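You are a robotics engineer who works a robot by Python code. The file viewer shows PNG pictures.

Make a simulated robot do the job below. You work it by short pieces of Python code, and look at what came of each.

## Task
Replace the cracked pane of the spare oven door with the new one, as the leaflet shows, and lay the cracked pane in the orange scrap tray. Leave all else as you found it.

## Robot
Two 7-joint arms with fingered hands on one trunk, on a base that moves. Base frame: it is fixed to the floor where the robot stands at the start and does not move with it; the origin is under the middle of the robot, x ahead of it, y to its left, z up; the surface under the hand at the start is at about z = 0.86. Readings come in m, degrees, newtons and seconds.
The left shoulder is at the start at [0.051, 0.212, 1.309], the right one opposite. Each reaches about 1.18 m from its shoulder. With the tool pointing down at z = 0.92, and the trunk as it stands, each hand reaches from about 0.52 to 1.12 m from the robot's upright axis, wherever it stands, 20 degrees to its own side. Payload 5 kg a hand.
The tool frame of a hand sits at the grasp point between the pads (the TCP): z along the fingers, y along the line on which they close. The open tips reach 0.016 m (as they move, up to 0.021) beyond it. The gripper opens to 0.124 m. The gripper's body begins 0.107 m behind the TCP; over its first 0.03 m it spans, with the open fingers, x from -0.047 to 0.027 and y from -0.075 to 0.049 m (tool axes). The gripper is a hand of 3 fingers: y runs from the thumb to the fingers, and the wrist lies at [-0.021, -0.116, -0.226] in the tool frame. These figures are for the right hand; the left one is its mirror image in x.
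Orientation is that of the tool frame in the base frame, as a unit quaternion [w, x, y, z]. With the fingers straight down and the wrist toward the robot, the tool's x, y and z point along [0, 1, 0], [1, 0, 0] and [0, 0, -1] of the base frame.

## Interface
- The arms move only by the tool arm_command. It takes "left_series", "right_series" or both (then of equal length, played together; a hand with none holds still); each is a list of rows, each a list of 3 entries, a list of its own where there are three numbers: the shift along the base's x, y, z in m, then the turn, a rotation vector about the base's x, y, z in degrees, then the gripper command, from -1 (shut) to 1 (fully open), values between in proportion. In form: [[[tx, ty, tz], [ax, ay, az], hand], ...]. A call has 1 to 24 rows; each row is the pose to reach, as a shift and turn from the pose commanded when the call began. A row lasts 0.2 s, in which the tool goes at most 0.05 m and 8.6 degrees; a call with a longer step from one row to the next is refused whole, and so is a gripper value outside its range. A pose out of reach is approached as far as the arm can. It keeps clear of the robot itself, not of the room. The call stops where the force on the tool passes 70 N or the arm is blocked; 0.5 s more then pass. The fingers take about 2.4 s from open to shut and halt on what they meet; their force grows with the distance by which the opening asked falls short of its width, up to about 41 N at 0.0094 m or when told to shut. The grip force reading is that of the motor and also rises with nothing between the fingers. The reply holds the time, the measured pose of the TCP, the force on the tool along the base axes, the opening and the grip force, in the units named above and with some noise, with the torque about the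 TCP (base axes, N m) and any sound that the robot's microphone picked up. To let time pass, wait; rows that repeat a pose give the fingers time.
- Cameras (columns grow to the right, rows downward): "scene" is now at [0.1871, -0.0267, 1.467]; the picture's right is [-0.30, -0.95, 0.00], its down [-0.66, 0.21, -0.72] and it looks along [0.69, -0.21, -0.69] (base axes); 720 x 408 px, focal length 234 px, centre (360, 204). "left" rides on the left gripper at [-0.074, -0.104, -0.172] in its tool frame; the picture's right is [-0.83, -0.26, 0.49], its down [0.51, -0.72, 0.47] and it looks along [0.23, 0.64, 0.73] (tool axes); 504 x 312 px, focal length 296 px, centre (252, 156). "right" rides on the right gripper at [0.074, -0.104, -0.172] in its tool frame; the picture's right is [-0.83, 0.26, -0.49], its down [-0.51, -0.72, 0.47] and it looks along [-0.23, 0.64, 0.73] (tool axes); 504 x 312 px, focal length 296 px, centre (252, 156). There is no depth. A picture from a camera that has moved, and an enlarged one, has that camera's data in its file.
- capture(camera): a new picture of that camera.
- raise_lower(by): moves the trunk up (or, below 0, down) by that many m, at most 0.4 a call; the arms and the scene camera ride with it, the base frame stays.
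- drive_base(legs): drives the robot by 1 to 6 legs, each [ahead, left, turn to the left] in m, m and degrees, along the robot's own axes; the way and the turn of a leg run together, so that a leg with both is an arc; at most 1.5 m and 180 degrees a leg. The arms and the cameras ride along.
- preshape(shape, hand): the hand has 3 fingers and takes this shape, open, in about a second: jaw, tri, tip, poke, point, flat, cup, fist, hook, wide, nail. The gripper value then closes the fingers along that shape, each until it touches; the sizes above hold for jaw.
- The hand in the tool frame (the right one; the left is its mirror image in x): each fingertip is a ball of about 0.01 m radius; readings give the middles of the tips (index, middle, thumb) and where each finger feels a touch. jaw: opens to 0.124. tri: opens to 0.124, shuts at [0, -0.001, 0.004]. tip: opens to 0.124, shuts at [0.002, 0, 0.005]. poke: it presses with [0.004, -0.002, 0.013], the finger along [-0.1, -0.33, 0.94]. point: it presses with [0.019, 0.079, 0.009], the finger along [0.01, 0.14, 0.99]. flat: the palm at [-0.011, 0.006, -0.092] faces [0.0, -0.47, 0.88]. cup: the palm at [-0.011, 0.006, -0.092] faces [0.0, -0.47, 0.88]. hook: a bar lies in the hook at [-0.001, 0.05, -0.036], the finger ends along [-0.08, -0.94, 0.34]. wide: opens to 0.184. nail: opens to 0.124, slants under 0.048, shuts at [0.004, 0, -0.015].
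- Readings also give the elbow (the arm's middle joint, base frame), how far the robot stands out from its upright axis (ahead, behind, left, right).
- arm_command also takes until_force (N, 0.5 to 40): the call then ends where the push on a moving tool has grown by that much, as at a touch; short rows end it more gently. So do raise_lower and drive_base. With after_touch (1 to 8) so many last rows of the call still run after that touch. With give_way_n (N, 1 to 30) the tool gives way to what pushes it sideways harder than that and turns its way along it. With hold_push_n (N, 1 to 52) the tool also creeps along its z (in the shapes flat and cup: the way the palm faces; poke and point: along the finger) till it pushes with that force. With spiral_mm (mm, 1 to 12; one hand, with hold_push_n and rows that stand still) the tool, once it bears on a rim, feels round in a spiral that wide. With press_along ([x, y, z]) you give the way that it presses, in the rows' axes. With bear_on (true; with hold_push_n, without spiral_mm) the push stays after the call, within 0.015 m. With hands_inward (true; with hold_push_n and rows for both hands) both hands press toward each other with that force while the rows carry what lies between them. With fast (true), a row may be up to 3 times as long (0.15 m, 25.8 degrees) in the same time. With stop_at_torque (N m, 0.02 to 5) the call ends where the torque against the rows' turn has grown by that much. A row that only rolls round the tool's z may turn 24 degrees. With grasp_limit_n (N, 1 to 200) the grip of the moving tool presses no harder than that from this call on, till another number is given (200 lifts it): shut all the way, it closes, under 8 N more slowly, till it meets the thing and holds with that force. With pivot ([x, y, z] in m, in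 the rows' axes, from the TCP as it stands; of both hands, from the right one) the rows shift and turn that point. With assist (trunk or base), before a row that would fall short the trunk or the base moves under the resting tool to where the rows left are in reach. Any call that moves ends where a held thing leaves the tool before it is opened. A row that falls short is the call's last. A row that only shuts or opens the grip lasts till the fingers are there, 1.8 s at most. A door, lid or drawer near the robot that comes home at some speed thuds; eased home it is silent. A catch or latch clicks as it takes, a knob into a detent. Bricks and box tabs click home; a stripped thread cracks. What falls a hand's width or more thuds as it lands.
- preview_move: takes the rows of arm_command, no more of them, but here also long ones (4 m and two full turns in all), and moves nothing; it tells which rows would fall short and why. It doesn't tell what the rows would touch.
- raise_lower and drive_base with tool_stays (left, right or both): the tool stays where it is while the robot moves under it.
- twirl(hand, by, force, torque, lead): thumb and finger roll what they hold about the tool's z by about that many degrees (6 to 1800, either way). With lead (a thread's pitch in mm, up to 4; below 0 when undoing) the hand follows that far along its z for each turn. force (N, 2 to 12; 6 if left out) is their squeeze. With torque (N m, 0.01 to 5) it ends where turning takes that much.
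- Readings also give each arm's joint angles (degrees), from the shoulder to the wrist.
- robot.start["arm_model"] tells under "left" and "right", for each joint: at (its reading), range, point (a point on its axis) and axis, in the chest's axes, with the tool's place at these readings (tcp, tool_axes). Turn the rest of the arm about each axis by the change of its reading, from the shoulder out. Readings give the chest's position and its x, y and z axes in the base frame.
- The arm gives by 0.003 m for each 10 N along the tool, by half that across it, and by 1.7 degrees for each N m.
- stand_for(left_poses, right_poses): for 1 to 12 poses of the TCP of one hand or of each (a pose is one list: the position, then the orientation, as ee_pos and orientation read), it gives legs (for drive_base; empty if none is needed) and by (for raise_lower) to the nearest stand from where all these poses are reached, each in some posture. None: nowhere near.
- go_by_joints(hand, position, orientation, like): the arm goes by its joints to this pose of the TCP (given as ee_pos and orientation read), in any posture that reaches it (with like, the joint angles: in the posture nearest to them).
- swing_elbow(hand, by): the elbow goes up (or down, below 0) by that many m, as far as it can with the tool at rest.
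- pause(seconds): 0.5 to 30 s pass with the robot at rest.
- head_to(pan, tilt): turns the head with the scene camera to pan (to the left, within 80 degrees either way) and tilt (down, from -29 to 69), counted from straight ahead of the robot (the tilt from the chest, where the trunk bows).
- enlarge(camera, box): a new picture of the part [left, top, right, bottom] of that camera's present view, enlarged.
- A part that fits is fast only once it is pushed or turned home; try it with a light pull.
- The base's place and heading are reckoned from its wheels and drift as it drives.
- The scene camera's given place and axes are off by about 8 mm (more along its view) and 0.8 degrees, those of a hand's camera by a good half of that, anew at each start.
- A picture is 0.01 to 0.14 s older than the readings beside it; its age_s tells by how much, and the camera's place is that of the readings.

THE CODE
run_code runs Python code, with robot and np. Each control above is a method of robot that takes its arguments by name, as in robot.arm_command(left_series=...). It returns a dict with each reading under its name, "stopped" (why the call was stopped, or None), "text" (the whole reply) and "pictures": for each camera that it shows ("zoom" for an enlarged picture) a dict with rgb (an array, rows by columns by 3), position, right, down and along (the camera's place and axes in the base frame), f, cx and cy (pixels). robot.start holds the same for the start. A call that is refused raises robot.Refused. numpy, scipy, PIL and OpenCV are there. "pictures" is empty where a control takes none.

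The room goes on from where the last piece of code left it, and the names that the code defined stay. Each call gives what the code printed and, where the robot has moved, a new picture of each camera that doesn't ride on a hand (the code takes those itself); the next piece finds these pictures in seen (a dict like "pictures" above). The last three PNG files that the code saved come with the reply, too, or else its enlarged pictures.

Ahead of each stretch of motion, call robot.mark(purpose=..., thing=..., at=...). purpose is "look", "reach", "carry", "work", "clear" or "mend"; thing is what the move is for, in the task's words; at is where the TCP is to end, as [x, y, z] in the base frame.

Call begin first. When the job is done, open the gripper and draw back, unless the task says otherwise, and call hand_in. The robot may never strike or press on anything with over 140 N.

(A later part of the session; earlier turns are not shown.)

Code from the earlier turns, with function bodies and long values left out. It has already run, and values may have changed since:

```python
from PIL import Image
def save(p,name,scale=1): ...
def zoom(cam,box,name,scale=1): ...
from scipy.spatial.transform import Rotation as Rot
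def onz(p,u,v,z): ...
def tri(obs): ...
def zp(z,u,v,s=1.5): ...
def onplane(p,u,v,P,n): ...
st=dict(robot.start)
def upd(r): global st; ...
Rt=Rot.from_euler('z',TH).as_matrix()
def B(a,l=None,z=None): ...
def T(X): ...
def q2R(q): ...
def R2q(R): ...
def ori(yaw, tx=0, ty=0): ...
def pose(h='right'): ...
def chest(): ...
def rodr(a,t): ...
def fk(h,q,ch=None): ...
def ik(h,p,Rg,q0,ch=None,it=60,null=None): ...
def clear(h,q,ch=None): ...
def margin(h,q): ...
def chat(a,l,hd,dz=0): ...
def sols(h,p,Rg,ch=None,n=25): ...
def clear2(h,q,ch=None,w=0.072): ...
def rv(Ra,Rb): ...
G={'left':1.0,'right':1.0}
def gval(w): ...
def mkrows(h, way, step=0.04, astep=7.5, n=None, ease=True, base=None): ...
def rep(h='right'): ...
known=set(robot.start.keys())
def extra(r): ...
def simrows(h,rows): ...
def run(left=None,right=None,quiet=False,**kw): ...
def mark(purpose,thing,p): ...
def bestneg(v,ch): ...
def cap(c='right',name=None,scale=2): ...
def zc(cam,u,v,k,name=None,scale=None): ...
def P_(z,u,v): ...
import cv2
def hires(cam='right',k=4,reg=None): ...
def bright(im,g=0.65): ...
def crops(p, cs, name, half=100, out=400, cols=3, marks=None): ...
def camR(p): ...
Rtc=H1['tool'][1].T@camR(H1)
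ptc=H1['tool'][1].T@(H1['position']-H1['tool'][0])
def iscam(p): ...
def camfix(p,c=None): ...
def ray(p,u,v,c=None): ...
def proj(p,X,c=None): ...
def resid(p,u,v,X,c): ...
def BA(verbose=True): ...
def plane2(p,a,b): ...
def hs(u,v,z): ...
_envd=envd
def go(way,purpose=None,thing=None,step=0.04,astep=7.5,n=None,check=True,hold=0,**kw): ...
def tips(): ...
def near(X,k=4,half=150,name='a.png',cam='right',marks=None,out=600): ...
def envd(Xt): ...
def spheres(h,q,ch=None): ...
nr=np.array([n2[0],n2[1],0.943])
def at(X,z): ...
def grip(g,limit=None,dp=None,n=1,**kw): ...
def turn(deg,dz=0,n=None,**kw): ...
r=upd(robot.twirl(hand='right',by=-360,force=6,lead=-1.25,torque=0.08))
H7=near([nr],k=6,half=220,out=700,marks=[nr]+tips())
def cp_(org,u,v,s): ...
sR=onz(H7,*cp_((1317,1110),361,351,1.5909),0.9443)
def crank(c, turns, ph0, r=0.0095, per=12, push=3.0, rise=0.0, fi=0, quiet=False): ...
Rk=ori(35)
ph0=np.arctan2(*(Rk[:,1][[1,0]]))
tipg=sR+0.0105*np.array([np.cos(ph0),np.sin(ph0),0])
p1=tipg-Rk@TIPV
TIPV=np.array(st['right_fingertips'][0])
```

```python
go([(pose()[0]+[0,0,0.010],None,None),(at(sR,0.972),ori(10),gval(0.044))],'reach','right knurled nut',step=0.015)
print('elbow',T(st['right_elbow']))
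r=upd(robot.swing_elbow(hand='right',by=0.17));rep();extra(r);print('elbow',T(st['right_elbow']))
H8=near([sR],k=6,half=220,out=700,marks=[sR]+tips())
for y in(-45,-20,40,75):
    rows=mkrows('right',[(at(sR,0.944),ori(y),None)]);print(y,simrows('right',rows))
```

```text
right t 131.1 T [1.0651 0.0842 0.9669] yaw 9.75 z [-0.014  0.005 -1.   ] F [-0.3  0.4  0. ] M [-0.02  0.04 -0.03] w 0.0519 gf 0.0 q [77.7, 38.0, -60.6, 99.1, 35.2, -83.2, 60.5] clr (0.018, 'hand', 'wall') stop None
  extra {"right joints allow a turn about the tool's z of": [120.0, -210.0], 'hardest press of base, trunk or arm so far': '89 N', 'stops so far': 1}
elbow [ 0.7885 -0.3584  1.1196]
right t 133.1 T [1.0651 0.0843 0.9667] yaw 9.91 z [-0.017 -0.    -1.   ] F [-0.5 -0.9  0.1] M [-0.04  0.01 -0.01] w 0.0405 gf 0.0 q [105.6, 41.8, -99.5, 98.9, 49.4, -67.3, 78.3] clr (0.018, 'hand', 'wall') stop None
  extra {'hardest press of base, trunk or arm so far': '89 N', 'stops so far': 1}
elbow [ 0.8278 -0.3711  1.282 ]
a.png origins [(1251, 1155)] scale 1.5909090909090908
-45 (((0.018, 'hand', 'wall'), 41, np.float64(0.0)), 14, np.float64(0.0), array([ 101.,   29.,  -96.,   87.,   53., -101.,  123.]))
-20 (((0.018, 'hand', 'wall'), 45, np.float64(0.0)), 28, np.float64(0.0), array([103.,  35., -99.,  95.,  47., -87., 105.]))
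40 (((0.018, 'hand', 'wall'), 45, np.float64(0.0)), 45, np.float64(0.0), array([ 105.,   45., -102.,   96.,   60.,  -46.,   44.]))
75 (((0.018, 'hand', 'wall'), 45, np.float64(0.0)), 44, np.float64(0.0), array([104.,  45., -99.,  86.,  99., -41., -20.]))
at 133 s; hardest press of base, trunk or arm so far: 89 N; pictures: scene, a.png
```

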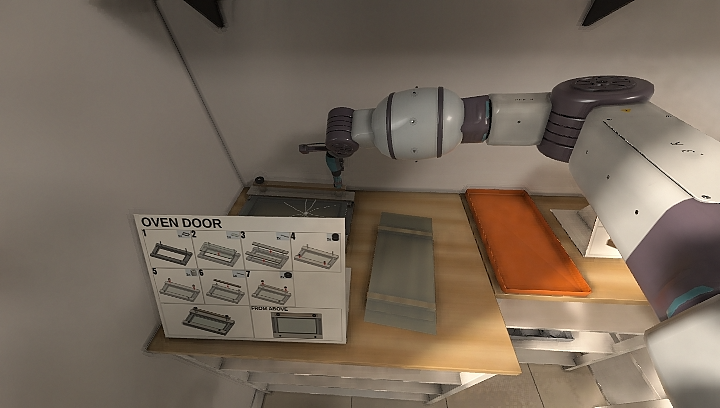

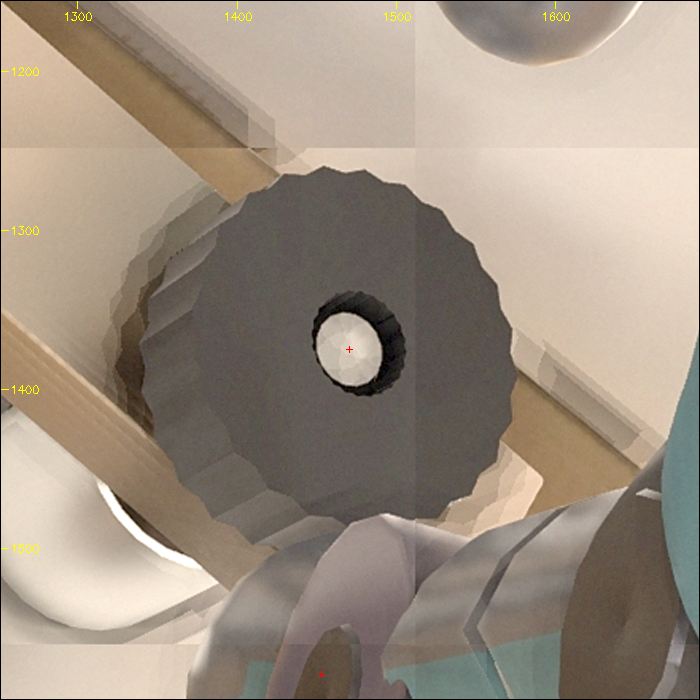

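```python
def absrows(seq):
    p0,R0=pose();return [[[float(x) for x in p-p0],[float(x) for x in rv(R0,R)],float(g)] for p,R,g in seq]
def play(seq,**kw):
    return run(right=absrows(seq),**kw)
def cyaw():
    Rr=Rt.T@pose()[1];return float(np.degrees(np.arctan2(Rr[1,1],Rr[0,1])))
def strokes(c,z,y0,y1,n,pitch=0.00125,wg=0.023,wo=0.040,limit=12,lastopen=True,astep=22,**kw):
    # starts open at y0; each stroke: close, turn to y1, open, turn back
    k=int(np.ceil(abs(y1-y0)/astep));dz=(y1-y0)/360*pitch
    for s in range(n):
        seq=[(at(c,z),ori(y0),gval(wg))]
        seq+=[(at(c,z+dz*(i+1)/k),ori(y0+(y1-y0)*(i+1)/k),gval(wg)) for i in range(k)]
        z+=dz
        last=(s==n-1 and not lastopen)
        if not last:
            seq+=[(at(c,z),ori(y1),gval(wo))]
            seq+=[(at(c,z),ori(y1+(y0-y1)*(i+1)/k),gval(wo)) for i in range(k)]
        rows=absrows(seq)
        # rows after the first keep the first row's correction: pure rolls
        r=run(right=rows,grasp_limit_n=limit,quiet=(s<n-1),**kw)
        if r['stopped'] or any('leant' in k_ for k_ in r): rep();extra(r);break
    return z
zR=0.943
go([(at(sR,0.960),ori(-30),gval(0.04)),(at(sR,zR),ori(-45),gval(0.04))],'reach','right knurled nut',step=0.008,astep=8)
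mark('work','right knurled nut',at(sR,zR))
t_=st['clock']
try:
    zR=strokes(sR,zR,-45,40,4)
except robot.Refused as e: print(e)
print(st['clock']-t_,zR)
H9=near([sR],k=6,half=220,out=700,marks=[sR]+tips())
```

```text
right t 135.3 T [1.0654 0.0824 0.9443] yaw -44.9 z [-0.003  0.001 -1.   ] F [-0.5 -0.2  0.2] M [ 0.01  0.03 -0.03] w 0.0387 gf 0.0 q [102.3, 29.2, -96.8, 87.4, 53.5, -100.2, 123.4] clr (0.028, 'hand', 'wall') stop None
  extra {"right joints allow a turn about the tool's z of": [60.0, -270.0], 'hardest press of base, trunk or arm so far': '89 N', 'stops so far': 1}
right t 148.7 T [1.0631 0.0809 0.9433] yaw -44.9 z [ 0.002  0.001 -1.   ] F [-0.   0.1  0.2] M [-0.01  0.01  0.02] w 0.0416 gf 0.0 q [102.7, 29.4, -97.2, 88.2, 53.6, -100.3, 124.1] clr (0.031, 'hand', 'wall') stop None
  extra {"right joints allow a turn about the tool's z of": [60.0, -270.0], 'hardest press of base, trunk or arm so far': '89 N', 'stops so far': 1}
13.399999999999977 0.9441805555555555
a.png origins [(1342, 1098)] scale 1.5909090909090908
at 149 s; hardest press of base, trunk or arm so far: 89 N; pictures: scene, a.png
```

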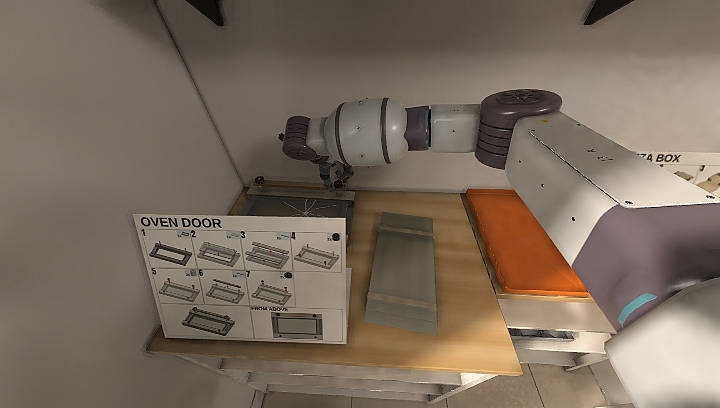

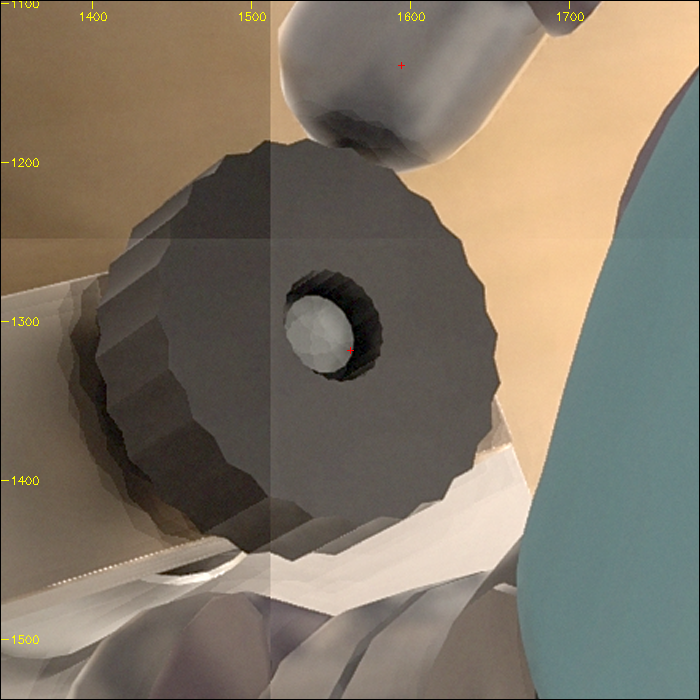

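```python
def zoomat(X,k=6,cam='right'):
    p0=robot.capture(camera=cam)['pictures'][cam];u,v=proj(p0,X);z=zc(cam,u,v,k);z['tool']=pose();return z
def hole(z,X,rad=0.0095,rel=0.28,show=None):
    g=cv2.GaussianBlur(cv2.cvtColor(np.asarray(z['rgb']).astype(np.uint8),cv2.COLOR_RGB2GRAY).astype(np.float32),(0,0),1.2)
    poly=np.array([proj(z,X+rad*np.array([np.cos(t),np.sin(t),0])) for t in np.linspace(0,6.28,24)])
    roi=np.zeros(g.shape,np.uint8);cv2.fillPoly(roi,[poly.astype(np.int32)],1)
    m=np.median(g[roi>0]);mask=((np.abs(g-m)>rel*m)&(roi>0)).astype(np.uint8)
    mask=cv2.morphologyEx(mask,cv2.MORPH_CLOSE,np.ones((5,5),np.uint8))
    n,lab,stt,cen=cv2.connectedComponentsWithStats(mask)
    if n<2: return None
    i=1+np.argmax(stt[1:,4]);pts=np.argwhere(lab==i)[:,::-1].astype(np.int32);hull=cv2.convexHull(pts);M=cv2.moments(hull)
    u,v=M['m10']/M['m00']+0.5,M['m01']/M['m00']+0.5
    W=np.array([onz(z,a+.5,b+.5,X[2]) for a,b in hull[:,0]]);dia=2*np.sqrt(cv2.contourArea((W[:,:2]*1000).astype(np.float32))/np.pi)
    if show:
        im=bright(z['rgb']).copy();cv2.polylines(im,[hull],True,(0,255,0),1);cv2.drawMarker(im,tuple(int(x) for x in proj(z,X)),(255,0,0),cv2.MARKER_CROSS,7);Image.fromarray(im).resize((im.shape[1]*3//2,im.shape[0]*3//2)).save(show)
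    return onz(z,u,v,X[2]),dia,(u,v)
ztop=0.9443+0.0024
z=zoomat(at(sR,ztop));h=hole(z,at(sR,ztop),show='a.png');print(T(h[0]),h[1],T(sR))
print('stud direct',T(onz(H9,*cp_((1342,1098),318,335,1.5909),0.9443)))
```

```text
[1.0661 0.0842 0.9467] 8.548090972144378 [1.0642 0.082  0.9443]
stud direct [1.0661 0.0841 0.9443]
at 149 s; hardest press of base, trunk or arm so far: 89 N; pictures: a.png
```

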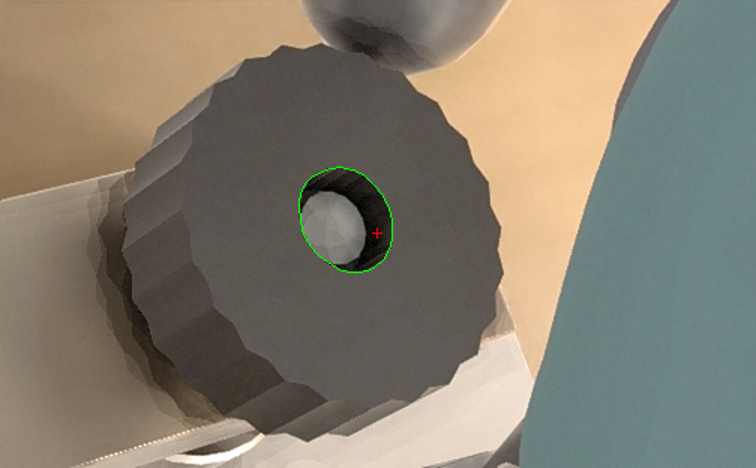

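```python
OFF=np.array([0.001,-0.0007,0])
def pz(c,z,y): return at(c,z)-ori(y)@OFF
def stroke(c,z,y0,y1,pitch=0.00125,wg=0.024,wo=0.040,limit=8,back=None,astep=22,**kw):
    k=int(np.ceil(abs(y1-y0)/astep));dz=(y1-y0)/360*pitch
    seq=[(pz(c,z,y0),ori(y0),gval(wg))]
    seq+=[(pz(c,z+dz*(i+1)/k,y0+(y1-y0)*(i+1)/k),ori(y0+(y1-y0)*(i+1)/k),gval(wg)) for i in range(k)]
    z+=dz
    if back is not None:
        kb=int(np.ceil(abs(y1-back)/astep))
        seq+=[(pz(c,z,y1),ori(y1),gval(wo))]
        seq+=[(pz(c,z,y1+(back-y1)*(i+1)/kb),ori(y1+(back-y1)*(i+1)/kb),gval(wo)) for i in range(kb)]
    r=run(right=absrows(seq),grasp_limit_n=limit,quiet=True,**kw)
    bad=r['stopped'] or any('leant' in k_ for k_ in r)
    if bad: rep();extra(r)
    return z,bad
sR=at(h[0],0.9443);zR=ztop-0.0025
for i in range(6):
    try: z_,bad=stroke(sR,zR,-45,45,back=-45)
    except robot.Refused as e: print(e);break
    ztop+=0.85*(z_-zR);zR=ztop-0.0025
    z=zoomat(at(sR,ztop));h=hole(z,at(sR,ztop),show='a.png')
    print(i,T(h[0]),round(h[1],1),T(pose()[0]),st['clock'],st['right_joint angles'][2])
    if bad or not 7<h[1]<10: break
    sR=at(h[0],0.9443)
zs_=near([at(sR,ztop)],k=6,half=80,name='b.png',cam='scene',out=640)
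```

```text
0 [1.0654 0.0839 0.947 ] 8.5 [1.0655 0.0829 0.9454] 152.4 -96.5
1 [1.065  0.0844 0.9472] 8.6 [1.065  0.0812 0.9465] 156.0 -97.2
2 [1.0633 0.0848 0.9475] 8.5 [1.0655 0.084  0.944 ] 159.9 -97.6
3 [1.0637 0.0839 0.9478] 8.4 [1.0637 0.0847 0.9463] 163.8 -97.7
4 [1.064  0.0851 0.948 ] 8.4 [1.0622 0.0826 0.9451] 167.5 -98.1
5 [1.0643 0.0841 0.9483] 8.3 [1.064  0.084  0.9454] 171.4 -98.1
b.png origins [(1944, 1015)] scale 4.0
at 171 s; hardest press of base, trunk or arm so far: 89 N; pictures: scene, a.png, b.png
```

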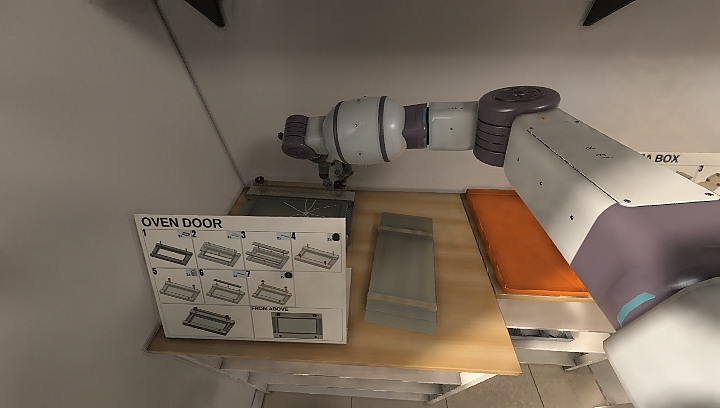

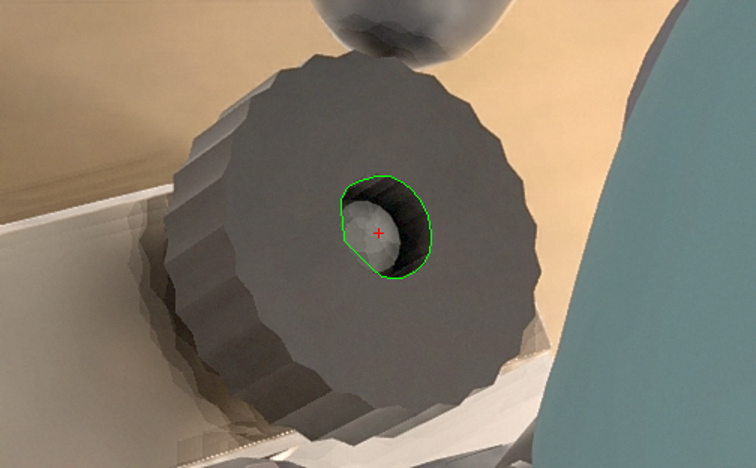

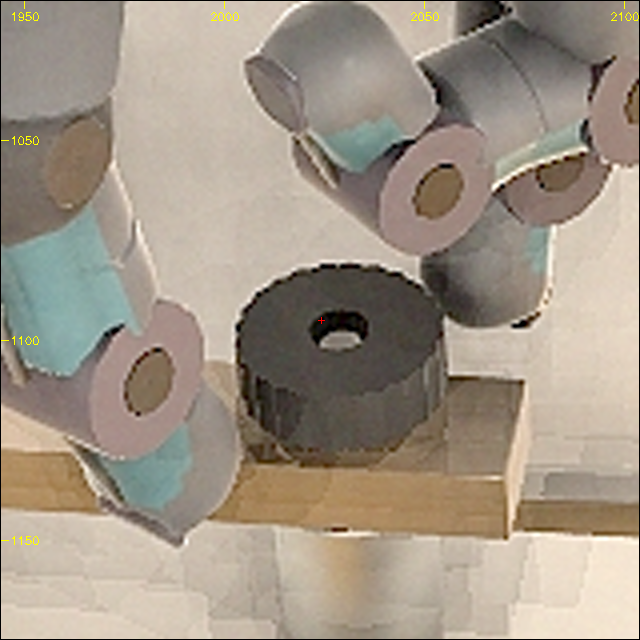

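```python
def campose():
    p=robot.capture(camera='right')['pictures']['right'];R=camR(p)@Rtc.T;return np.array(p['position'])-R@ptc,R
print(T(pose()[0]),T(campose()[0]),T(campose()[0]))
def cmdtips(d=(0,0,0)):
    pv=robot.preview_move(right_series=[[[float(x) for x in d],[0,0,0],G['right']]])
    return np.array(pv['right fingertips at the last pose, as now bent (base frame)'])-np.array(d)
ts=np.array([cmdtips(np.ones(3)*k*0.0002) for k in range(5)]);print(ts.std(0).max())
print((ts.mean(0)-np.array(tips()))@Rt*1000)
```

```text
[1.064  0.084  0.9454] [1.0638 0.0838 0.9435] [1.0638 0.0838 0.9435]
0.00028284271247462124
[[ 0.5943 -0.3434 -0.4248]
 [-0.8997  0.3251 -0.4265]
 [ 0.1185 -0.6852 -0.5763]]
at 171 s; hardest press of base, trunk or arm so far: 89 N; pictures: scene
```

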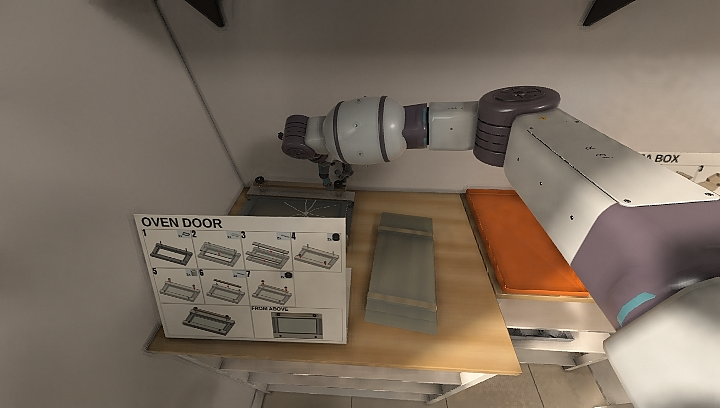

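```python
CMD={}
def sync():
    # commanded pose from a zero-move preview (tips) and the measured pose
    p,R=pose();ts=np.array([cmdtips(np.ones(3)*k*0.00025) for k in range(4)]).mean(0)
    CMD['right']=(p+(ts-np.array(tips())).mean(0),R)
sync()
CMD['right']=(CMD['right'][0],ori(-45))
_run=run
LOG=[]
def run(left=None,right=None,quiet=False,**kw):
    r=_run(left=left,right=right,quiet=quiet,**kw)
    if right is not None:
        if r['stopped'] or any(k in kw for k in('hold_push_n','give_way_n','spiral_mm','pivot')): sync()
        else:
            p,R=CMD['right'];CMD['right']=(p+np.array(right[-1][0]),Rot.from_rotvec(np.radians(right[-1][1])).as_matrix()@R)
    return r
def absrows(seq):
    p0,R0=CMD['right'];return [[[float(x) for x in p-p0],[float(x) for x in rv(R0,R)],float(g)] for p,R,g in seq]
_mkrows=mkrows
def mkrows(h,way,**kw):
    if h=='right' and 'base' not in kw: kw['base']=CMD['right']
    return _mkrows(h,way,**kw)
def err():
    pc,Rc=CMD['right'];p,R=pose();p2,R2=campose()
    return 'read',(T(p-pc)*1000).round(1),T(rv(Rc,R)).round(2),'cam',(T(p2-pc)*1000).round(1),T(rv(Rc,R2)).round(2)
def stroke(c,z,y0,y1,pitch=0.0011,wg=0.024,wo=0.040,limit=8,back=None,astep=22,**kw):
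    k=int(np.ceil(abs(y1-y0)/astep));dz=(y1-y0)/360*pitch
    seq=[(pz(c,z,y0),ori(y0),gval(wg))]
    seq+=[(pz(c,z+dz*(i+1)/k,y0+(y1-y0)*(i+1)/k),ori(y0+(y1-y0)*(i+1)/k),gval(wg)) for i in range(k)]
    z+=dz;seq+=[seq[-1]]
    if back is not None:
        kb=int(np.ceil(abs(y1-back)/astep))
        seq+=[(pz(c,z,y1),ori(y1),gval(wo))]
        seq+=[(pz(c,z,y1+(back-y1)*(i+1)/kb),ori(y1+(back-y1)*(i+1)/kb),gval(wo)) for i in range(kb)]
    r=run(right=absrows(seq),grasp_limit_n=limit,quiet=True,**kw)
    bad=r['stopped'] or any('leant' in k_ for k_ in r)
    if bad: rep();extra(r)
    return z,bad
ztop=0.9443+0.0035
for i in range(6):
    zR=max(ztop-0.0015,0.9475)
    try: z_,bad=stroke(sR,zR,-45,70,back=-45,astep=23.1)
    except robot.Refused as e: print(e);break
    ztop+=0.9*(z_-zR)
    z=zoomat(at(sR,ztop));h=hole(z,at(sR,ztop),show='a.png')
    print(i,T(h[0]),round(h[1],1),st['clock'],st['right_joint angles'][2],*err())
    if bad or not 6<h[1]<10: break
    if h[1]>8.1: sR=at(h[0],0.9443)
zs_=near([at(sR,ztop)],k=6,half=80,name='b.png',cam='scene',out=640)
```

```text
0 [1.065  0.084  0.9481] 8.4 177.0 -101.5 read [0.3 0.9 0.1] [-0.36 -0.05 -0.01] cam [ 0.2  1.  -1.3] [-0.5   0.05 -0.  ]
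1 [1.066  0.0861 0.9484] 8.0 182.9 -102.2 read [ 0.4 -0.3  0.4] [-0.2 -0.1  0.1] cam [ 0.9  1.1 -1.8] [-0.17  0.05  0.18]
2 [1.064  0.0833 0.9487] 8.2 188.5 -103.0 read [0.7 0.1 0.4] [-0.1  -0.05 -0.04] cam [-0.8 -0.5 -1. ] [-0.15  0.03 -0.  ]
3 [1.0651 0.0852 0.9491] 8.3 193.5 -103.9 read [ 0.  -0.6  0.7] [0.1  0.05 0.1 ] cam [ 0.7  0.9 -1.3] [0.06 0.22 0.05]
4 [1.0649 0.0839 0.9494] 8.3 198.3 -104.8 read [ 0.8  0.4 -0.4] [ 0.1  -0.2  -0.01] cam [ 0.5 -0.5 -1.1] [ 0.13 -0.14  0.04]
5 [1.0642 0.085  0.9497] 8.3 203.4 -106.3 read [-0.9  2.1  0.4] [0.  0.  0.1] cam [-1.   1.1 -1.2] [0.01 0.2  0.05]
b.png origins [(1941, 1013)] scale 4.0
at 203 s; hardest press of base, trunk or arm so far: 89 N; pictures: scene, a.png, b.png
```

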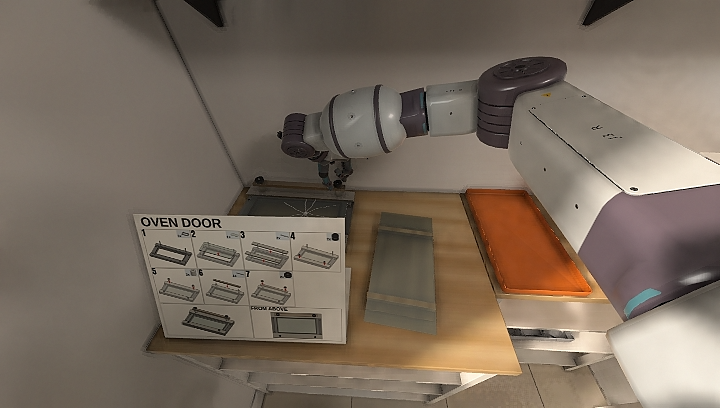

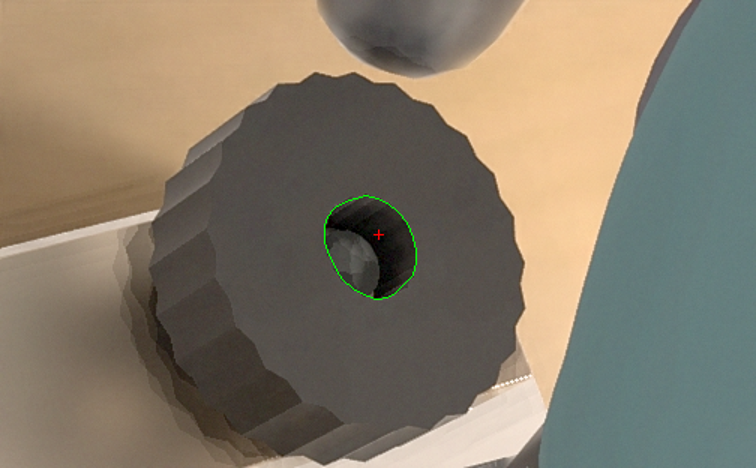

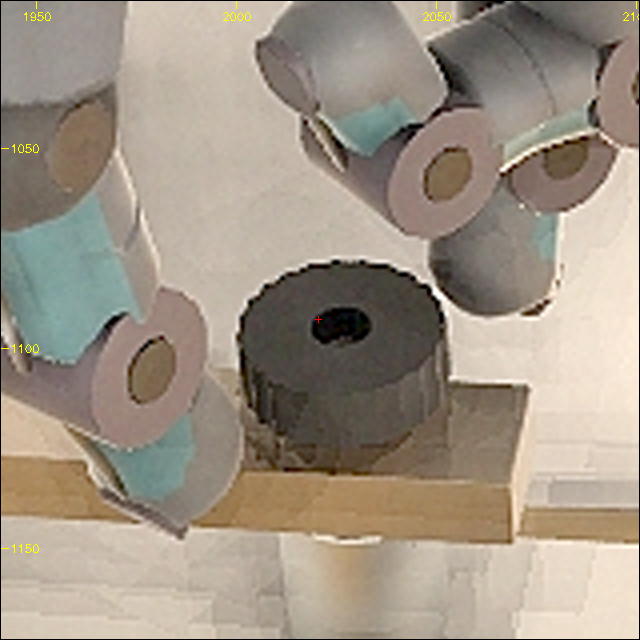

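```python
zR=0.9475
z_,bad=stroke(sR,zR,-45,20,back=None);rep();print(st['right_fingertips'],st.get('right_touch'))
def lift(dz,step=0.002,**kw):
    n=int(np.ceil(abs(dz)/step));return run(right=[[[0.,0.,float(dz*(i+1)/n)],[0.,0.,0.],G['right']] for i in range(n)],**kw)
lift(0.004,step=0.001,until_force=3)
z=zoomat(at(sR,0.952));h=hole(z,at(sR,0.952),show='a.png')
```

```text
right t 205.5 T [1.0648 0.0849 0.9473] yaw 19.81 z [ 0.006 -0.001 -1.   ] F [1.  1.1 1.1] M [-0.03 -0.04  0.  ] w 0.0238 gf 4.5 q [113.1, 41.3, -112.0, 98.8, 51.1, -54.4, 75.3] clr (0.02, 'hand', 'wall') stop None
[[0.0013, 0.021, 0.0049], [-0.0137, -0.0032, -0.0705], [-0.0001, -0.0228, 0.0027]] [[0.0009, 0.0126, 0.0051], None, [-0.0014, -0.0158, 0.0033]]
right t 206.8 T [1.065  0.0839 0.952 ] yaw 19.81 z [ 0.006 -0.001 -1.   ] F [ 1.   1.4 -1.5] M [0.02 0.   0.03] w 0.0258 gf 8.1 q [113.3, 41.5, -111.9, 99.0, 51.4, -54.6, 74.9] clr (0.02, 'hand', 'wall') stop None
  extra {'right_touch': [[0.0011, 0.0128, 0.0044], None, [-0.0006, -0.0154, 0.0028]], "right joints allow a turn about the tool's z of": [130.0, -200.0], 'hardest press of base, trunk or arm so far': '89 N', 'stops so far': 1}
at 207 s; hardest press of base, trunk or arm so far: 89 N; pictures: scene, a.png
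```

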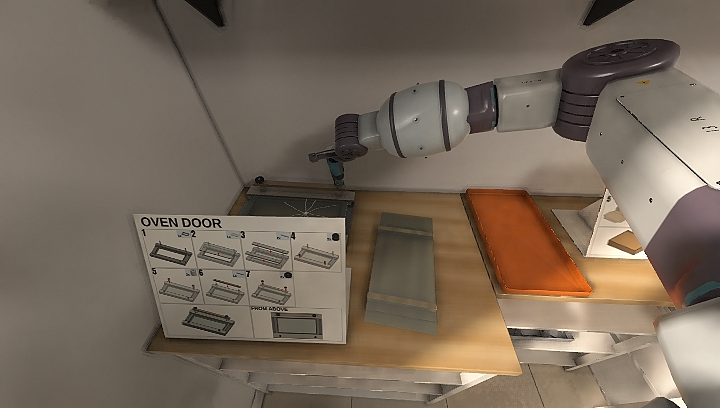

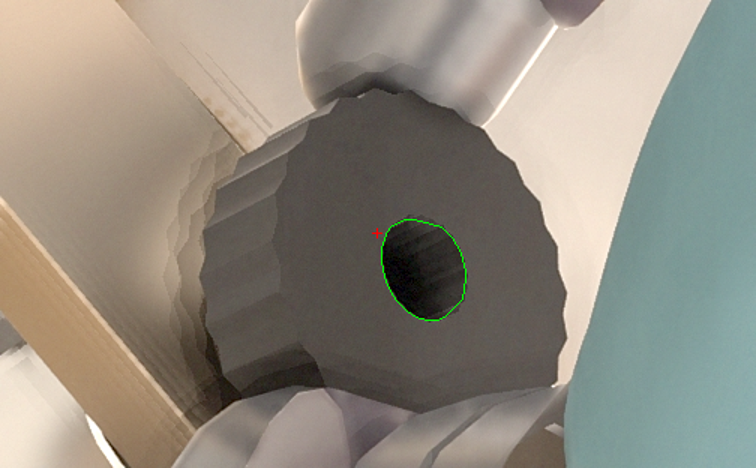

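```python
def simrows(h,rows):
    p0,R0=CMD['right'];q=np.array(st[h+'_joint angles']);out=[]
    for t,a,g in rows:
        q,e=ik(h,p0+np.array(t),Rot.from_rotvec(np.radians(a)).as_matrix()@R0,q);out.append((clear(h,q),round(margin(h,q)),round(e,3)))
    return min(out),min(o[1] for o in out),max(o[2] for o in out),np.round(q)
known|={"right joints allow a turn about the tool's z of",'hardest press of base, trunk or arm so far','stops so far','left_mean force'}
def cmd(): return CMD['right'][0].copy()
PARK={'nutR':B(0.955,-0.325,0),'nutL':B(0.905,-0.325,0),'spR':B(0.855,-0.325,0),'spL':B(0.808,-0.322,0),'capR':B(0.70,-0.32,0),'capL':B(0.65,-0.315,0)}
mark('carry','right knurled nut',at(PARK['nutR'],0.88))
G['right']=gval(0.020)
lift(0.014,step=0.004,until_force=4)
if not st['stopped']:
    go([(cmd()+B(-0.015,-0.02,0.02),None,None),(at(PARK['nutR'],0.95),ori(55),None),(at(PARK['nutR'],0.89),ori(60),None)],step=0.04)
    z=zoomat(pose()[0],k=4);save(z,'a.png',2)
    lift(-0.02,step=0.003,until_force=2)
```

```text
right t 208.0 T [1.0653 0.0831 0.9647] yaw 19.81 z [ 0.006 -0.001 -1.   ] F [-0.6 -0.3 -1.3] M [-0.05 -0.05  0.  ] w 0.0259 gf 8.0 q [114.1, 41.8, -111.3, 99.5, 52.5, -55.4, 74.1] clr (0.02, 'hand', 'wall') stop None
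  extra {'right_touch': [[0.0007, 0.0131, 0.0053], None, [-0.0002, -0.0159, 0.0029]]}
right t 211.3 T [ 0.9572 -0.3254  0.8905] yaw 59.95 z [ 0.002 -0.    -1.   ] F [-0.6 -0.2 -0.7] M [ 0.01 -0.06  0.  ] w 0.0243 gf 8.1 q [112.4, 87.7, -118.5, 104.9, 107.4, -32.8, -38.5] clr (0.102, 'hand', 'table') stop None
  extra {'right_touch': [[0.0011, 0.0132, 0.0047], None, [-0.0002, -0.016, 0.0036]]}
right t 213.1 T [ 0.9547 -0.3247  0.8767] yaw 59.84 z [ 0.002 -0.    -1.   ] F [-0.2 -0.8  0.4] M [ 0.   -0.01  0.02] w 0.025 gf 7.7 q [110.9, 87.2, -118.8, 104.5, 107.7, -31.1, -39.3] clr (0.088, 'hand', 'table') stop stopped in row 7 (right hand): the force on the tool changed by as much as was asked; the commanded pose now lies on the row's line, as far along as the tool got
  extra {'right_touch': [[0.0007, 0.0145, 0.0068], None, [-0.0008, -0.0152, 0.0026]], 'stopped in row 7 (right hand)': "the force on the tool changed by as much as was asked; the commanded pose now lies on the row's line, as far along as the tool got"}
at 213 s; hardest press of base, trunk or arm so far: 89 N; pictures: scene, a.png
```

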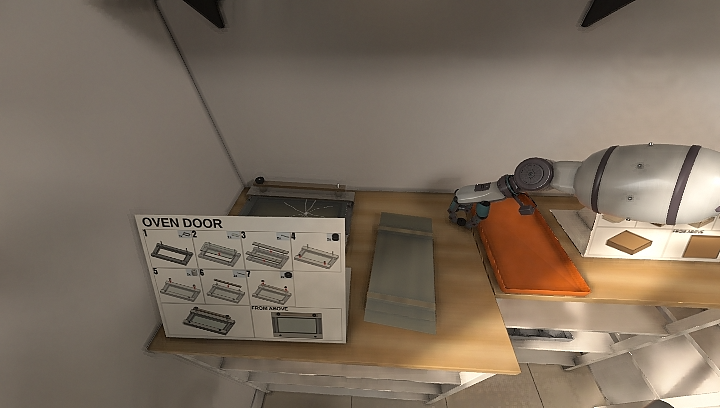

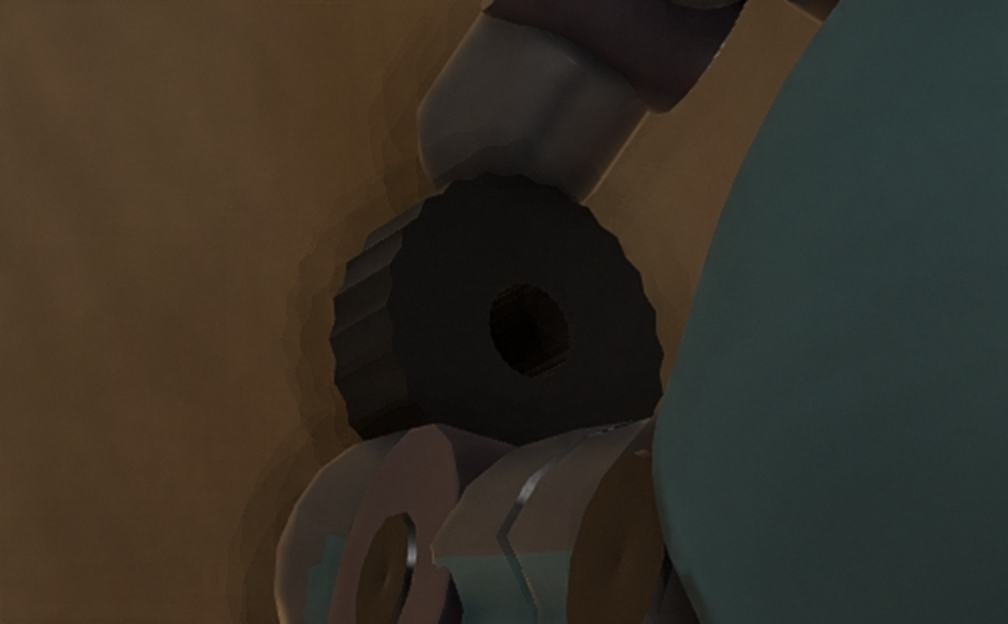

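```python
mark('clear','right knurled nut',cmd()+[0,0,0.05])
grip(gval(0.042))
nl=B(1.089,0.367,0.9425)
way=[(cmd()+[0,0,0.06],None,None),(B(1.0,-0.1,1.0),ori(45),None),(B(1.05,0.28,1.0),ori(25),None),(at(nl,0.978),ori(10),None)]
rows=mkrows('right',way,step=0.045);print(len(rows),simrows('right',rows));print(robot.preview_move(right_series=rows)['text'])
r=go(way,'reach','left knurled nut',step=0.045,check=0.005)
if r:
    H10=near([nl],k=6,half=220,out=700,marks=[nl]+tips())
    print(err())
```

```text
right t 214.8 T [ 0.955  -0.3247  0.8768] yaw 59.84 z [ 0.004 -0.001 -1.   ] F [0.3 0.  0.4] M [0.05 0.03 0.01] w 0.043 gf 0.1 q [110.9, 87.1, -118.8, 104.5, 107.7, -31.1, -39.2] clr (0.088, 'hand', 'table') stop None
  extra {'right_mean force': [-0.06, -0.02, 0.43], 'right_touch': [[0.0036, 0.0338, 0.0171], None, None]}
19 (((0.005, 'hand', 'wall'), 29, np.float64(0.0)), 29, np.float64(0.0), array([ 109.,    6., -105.,   62.,   59.,  -64.,   78.]))
every row is in reach
right fingertips at the last pose, as now bent (base frame): [[1.164, 0.192, 0.973], [1.128, 0.177, 1.035], [1.101, 0.19, 0.975]]
right t 219.1 T [1.0861 0.3679 0.9771] yaw 10.07 z [ 0.002 -0.004 -1.   ] F [-2.2  0.7  0.2] M [-0.07 -0.12  0.06] w 0.0413 gf 0.1 q [107.8, 6.3, -103.7, 62.4, 58.3, -65.0, 77.3] clr (0.008, 'hand', 'wall') stop None
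  extra {'right_touch': [[0.0015, 0.0558, -0.0428], None, None]}
a.png origins [(1216, 1157)] scale 1.5909090909090908
('read', array([-2.9,  0.9, -0.9]), array([-0.23, -0.12,  0.07]), 'cam', array([-3.9, -0.5, -2.4]), array([-0.35,  0.04,  0.15]))
at 219 s; hardest press of base, trunk or arm so far: 89 N; pictures: scene, a.png
```

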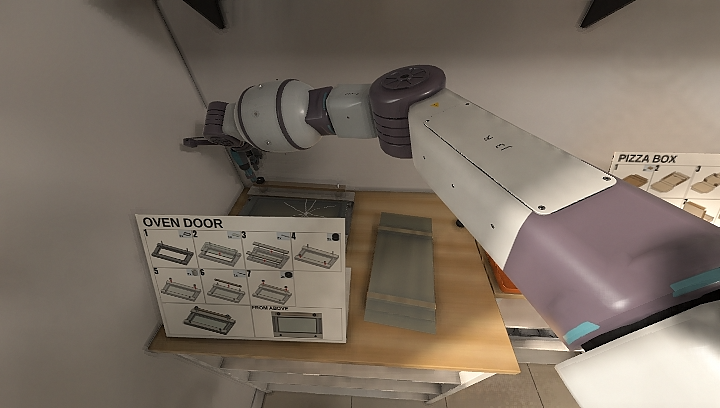

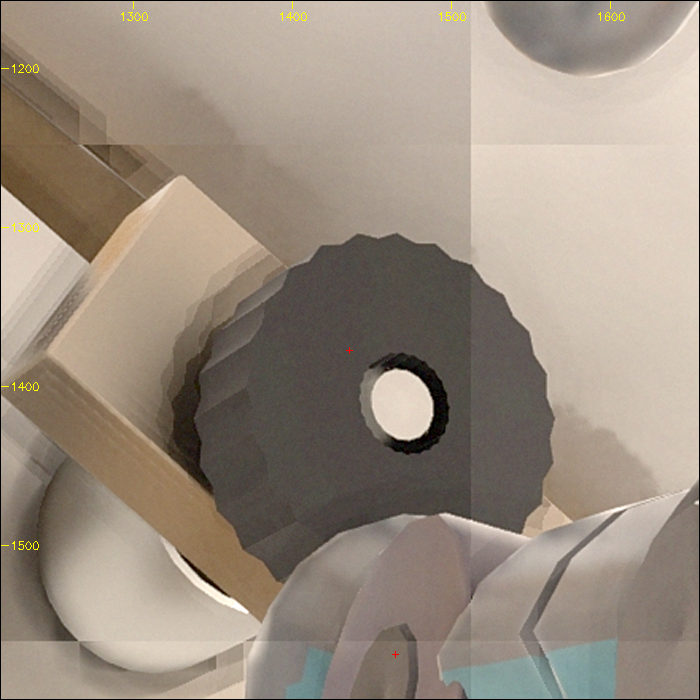

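```python
def envd(Xt):
    d=_envd(Xt);Xt=np.atleast_2d(Xt);d['wall']=1.129+0.035*Xt[:,1]-Xt[:,0];d['lwall']=0.472-Xt[:,1];return d
sL=onz(H10,*cp_((1216,1157),402,404,1.5909),0.9435);print(T(sL))
zg=0.9415
r=go([(pz(sL,0.962,30)+B(-0.001,0,0),ori(30),gval(0.039)),(pz(sL,zg,30)+B(-0.001,0,0),ori(30),gval(0.038))],'reach','left knurled nut',step=0.008,check=-0.01,until_force=4)
z=zoomat(at(sL,0.9435));h=hole(z,at(sL,0.9438),show='a.png');print(T(h[0]),h[1],err())
```

```text
[1.0874 0.361  0.9435]
right t 221.2 T [1.0873 0.3616 0.9417] yaw 30.29 z [ 0.006 -0.001 -1.   ] F [-4.1  1.5  0.1] M [-0.04 -0.13  0.08] w 0.0388 gf 0.0 q [105.4, 10.6, -103.3, 64.3, 60.6, -51.4, 57.8] clr (0.003, 'hand', 'wall') stop None
  extra {'right_touch': [None, [-0.0176, 0.048, -0.0367], None]}
[1.0876 0.3606 0.9438] 8.634800995577079 ('read', array([-0.2,  1.1,  0.2]), array([-0.04, -0.36,  0.29]), 'cam', array([-0.9, -1. , -1.5]), array([-0.2 , -0.23,  0.4 ]))
at 221 s; hardest press of base, trunk or arm so far: 89 N; pictures: scene, a.png
```

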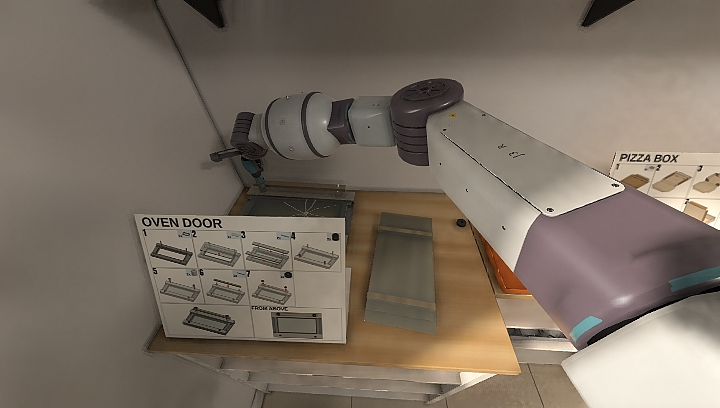

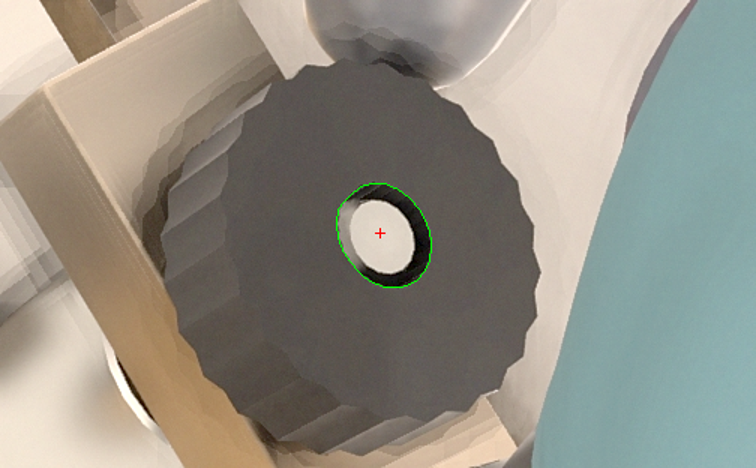

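```python
mark('work','oven door, drawn from the wall by its left nut',cmd()+B(-0.015,0,0))
grip(-1,25)
d=B(-0.016,-0.001,0)
run(right=[[[float(x) for x in d*(i+1)/5],[0.,0.,0.],-1.0] for i in range(5)],until_force=20)
mark('work','left knurled nut',cmd())
turn(15,n=3,stop_at_torque=0.7)
z=zoomat(at(pose()[0],0.9435));h=hole(z,at(pose()[0],0.9438),show='a.png');print(T(h[0]),h[1],err())
```

```text
right t 222.9 T [1.0881 0.3618 0.9426] yaw 30.29 z [ 0.006 -0.001 -1.   ] F [-0.9  1.1  0. ] M [ 0.04 -0.17  0.05] w 0.0219 gf 17.1 q [105.4, 10.6, -103.3, 64.2, 60.5, -51.4, 57.8] clr (0.002, 'hand', 'wall') stop None
  extra {'right_mean force': [-2.11, 1.24, 0.17], 'right_touch': [[0.0012, 0.0151, 0.0049], [-0.0153, 0.0444, -0.0747], [0.0012, -0.0143, 0.0033]]}
right t 224.4 T [1.0759 0.3604 0.9421] yaw 30.2 z [ 0.011  0.004 -1.   ] F [11.2  5.9 -0.2] M [ 0.11 -0.17  0.06] w 0.0216 gf 25.1 q [105.9, 11.4, -104.2, 67.3, 59.2, -51.8, 60.8] clr (0.015, 'hand', 'wall') stop None
  extra {'right_touch': [[0.0003, 0.0193, 0.0056], None, [-0.0001, -0.0088, 0.0018]]}
right t 225.4 T [1.0771 0.3599 0.943 ] yaw 44.95 z [ 0.008  0.004 -1.   ] F [10.3  2.4  0.9] M [ 0.1  -0.12 -0.19] w 0.0217 gf 25.1 q [105.2, 13.0, -103.1, 65.9, 68.2, -44.0, 40.0] clr (0.018, 'hand', 'wall') stop None
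  extra {'right_touch': [[0.0011, 0.019, 0.0057], None, [0.001, -0.0129, 0.0047]]}
[1.074  0.3544 0.9438] 9.271751724893045 ('read', array([5.7, 0.4, 1.5]), array([ 0.22, -0.43, -0.06]), 'cam', array([ 6.8,  0.4, -1.2]), array([ 0.12, -0.53, -0.07]))
at 225 s; hardest press of base, trunk or arm so far: 89 N; pictures: scene, a.png
```

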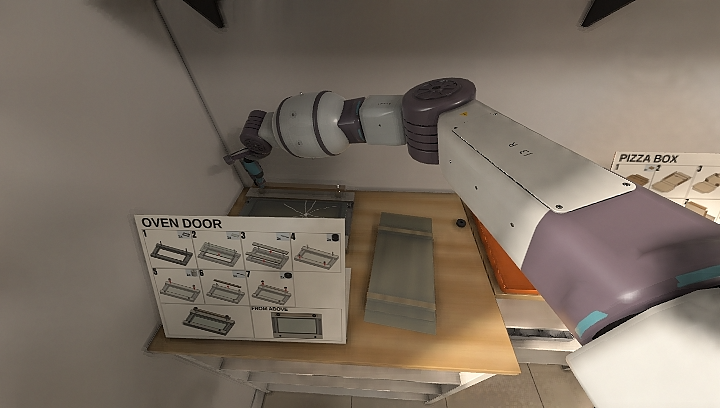

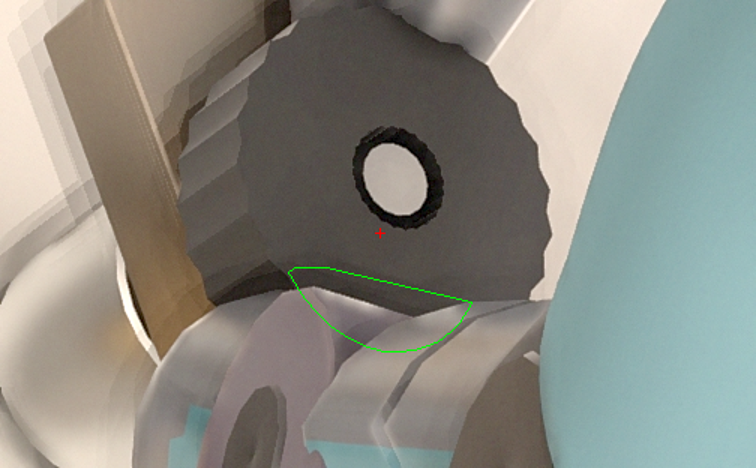

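```python
print(T(onz(z,396/1.5,178/1.5,0.9438)))
d=B(-0.009,-0.001,0)
mark('work','oven door, drawn from the wall by its left nut',cmd()+d)
run(right=[[[float(x) for x in d*(i+1)/3],[0.,0.,0.],-1.0] for i in range(3)],until_force=12)
c=(tips()[0]+tips()[2])/2
z=zoomat(at(c,0.9438));h=hole(z,at(c,0.9438),rad=0.007,show='a.png');print(T(c),T(h[0]),h[1])
```

```text
[1.0809 0.3635 0.9438]
right t 226.5 T [1.0686 0.3585 0.9433] yaw 44.59 z [ 0.012  0.011 -1.   ] F [11.   3.8  1.9] M [ 0.17 -0.24 -0.43] w 0.0217 gf 24.8 q [105.3, 13.7, -103.2, 67.9, 66.5, -44.3, 42.5] clr (0.025, 'hand', 'wall') stop None
  extra {'right_touch': [[0.0056, 0.0223, 0.0101], None, [-0.0003, -0.0117, 0.0055]]}
[1.0698 0.3638 0.9391] [1.0707 0.3632 0.9438] 8.549132939073111
at 227 s; hardest press of base, trunk or arm so far: 89 N; pictures: scene, a.png
```

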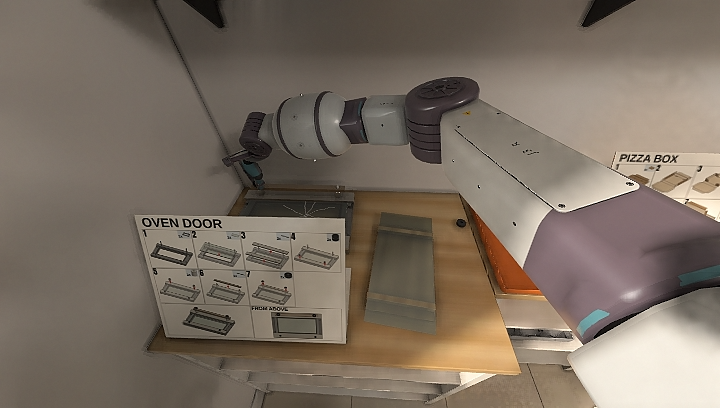

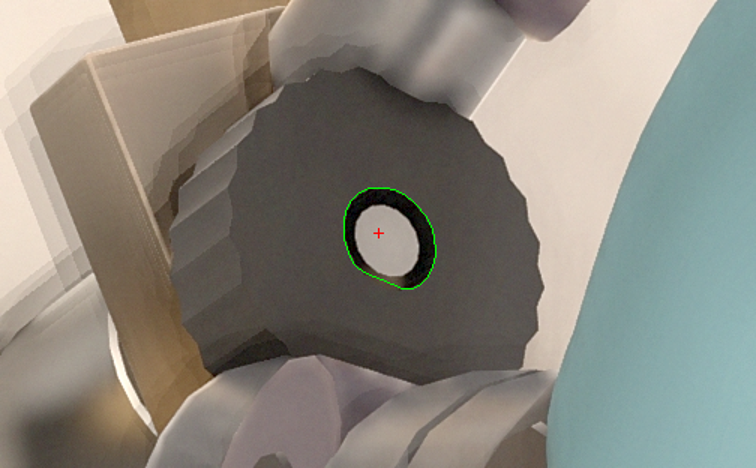

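```python
sL=at(h[0],0.9435);zg=0.9418
mark('work','left knurled nut',at(sL,zg))
seq=[(pz(sL,zg,44),ori(44),-1.0),(pz(sL,zg,44),ori(44),gval(0.04))]+[(pz(sL,zg,y),ori(y),gval(0.04)) for y in(36,28,20,12,5,0)]
play(seq)
z=zoomat(at(sL,0.9438));h=hole(z,at(sL,0.9438),rad=0.008);print(T(h[0]),h[1],err());sL=at(h[0],0.9435)
play([(pz(sL,zg,0),ori(0),gval(0.03)),(pz(sL,zg,0),ori(0),-1.0),(pz(sL,zg,0),ori(0),-1.0)],grasp_limit_n=28)
play([(pz(sL,zg,y),ori(y),-1.0) for y in(5,10,15,20)],stop_at_torque=0.9)
z=zoomat(at(sL,0.9438));h=hole(z,at(sL,0.9438),rad=0.007,show='a.png');print(T(h[0]),h[1],err())
```

```text
right t 229.6 T [1.0718 0.363  0.9409] yaw 0.18 z [ 0.003 -0.003 -1.   ] F [ 0.4 -1.6 -0.1] M [-0.01  0.02  0.05] w 0.0395 gf 0.0 q [105.6, 4.6, -104.7, 62.4, 55.0, -70.5, 89.0] clr (0.008, 'cam', 'lwall') stop None
[1.0714 0.3661 0.9438] 8.615438407422168 ('read', array([ 0.4,  0.8, -0.9]), array([-0.15, -0.17,  0.18]), 'cam', array([ 1. ,  2.7, -3.1]), array([-0.24, -0.22,  0.06]))
right t 232.0 T [1.0728 0.3655 0.9419] yaw 0.34 z [ 0.003 -0.003 -1.   ] F [1.1 1.3 0.2] M [-0.   -0.04 -0.04] w 0.0213 gf 20.6 q [105.5, 4.2, -104.6, 61.7, 55.1, -70.4, 88.5] clr (0.005, 'cam', 'lwall') stop None
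  extra {'right_mean force': [0.3, 0.68, -0.22], 'right_touch': [[0.0012, 0.0116, 0.0052], None, [0.0001, -0.0166, 0.0042]]}
right t 233.3 T [1.0723 0.3656 0.9419] yaw 20.13 z [ 0.  0. -1.] F [-0.2  2.   0.5] M [ 0.02 -0.04  0.  ] w 0.0196 gf 27.8 q [105.7, 8.8, -104.3, 65.8, 56.8, -58.1, 71.1] clr (0.017, 'hand', 'wall') stop None
  extra {'right_touch': [[0.0029, 0.0118, 0.0056], None, [0.0026, -0.0169, 0.0043]]}
[1.0721 0.3633 0.9438] 8.543882624696876 ('read', array([-0.1,  0.1,  0.1]), array([-0.  ,  0.  ,  0.13]), 'cam', array([ 0.5, -0.3, -0.8]), array([-0.25, -0.19,  0.19]))
at 233 s; hardest press of base, trunk or arm so far: 89 N; pictures: scene, a.png
```

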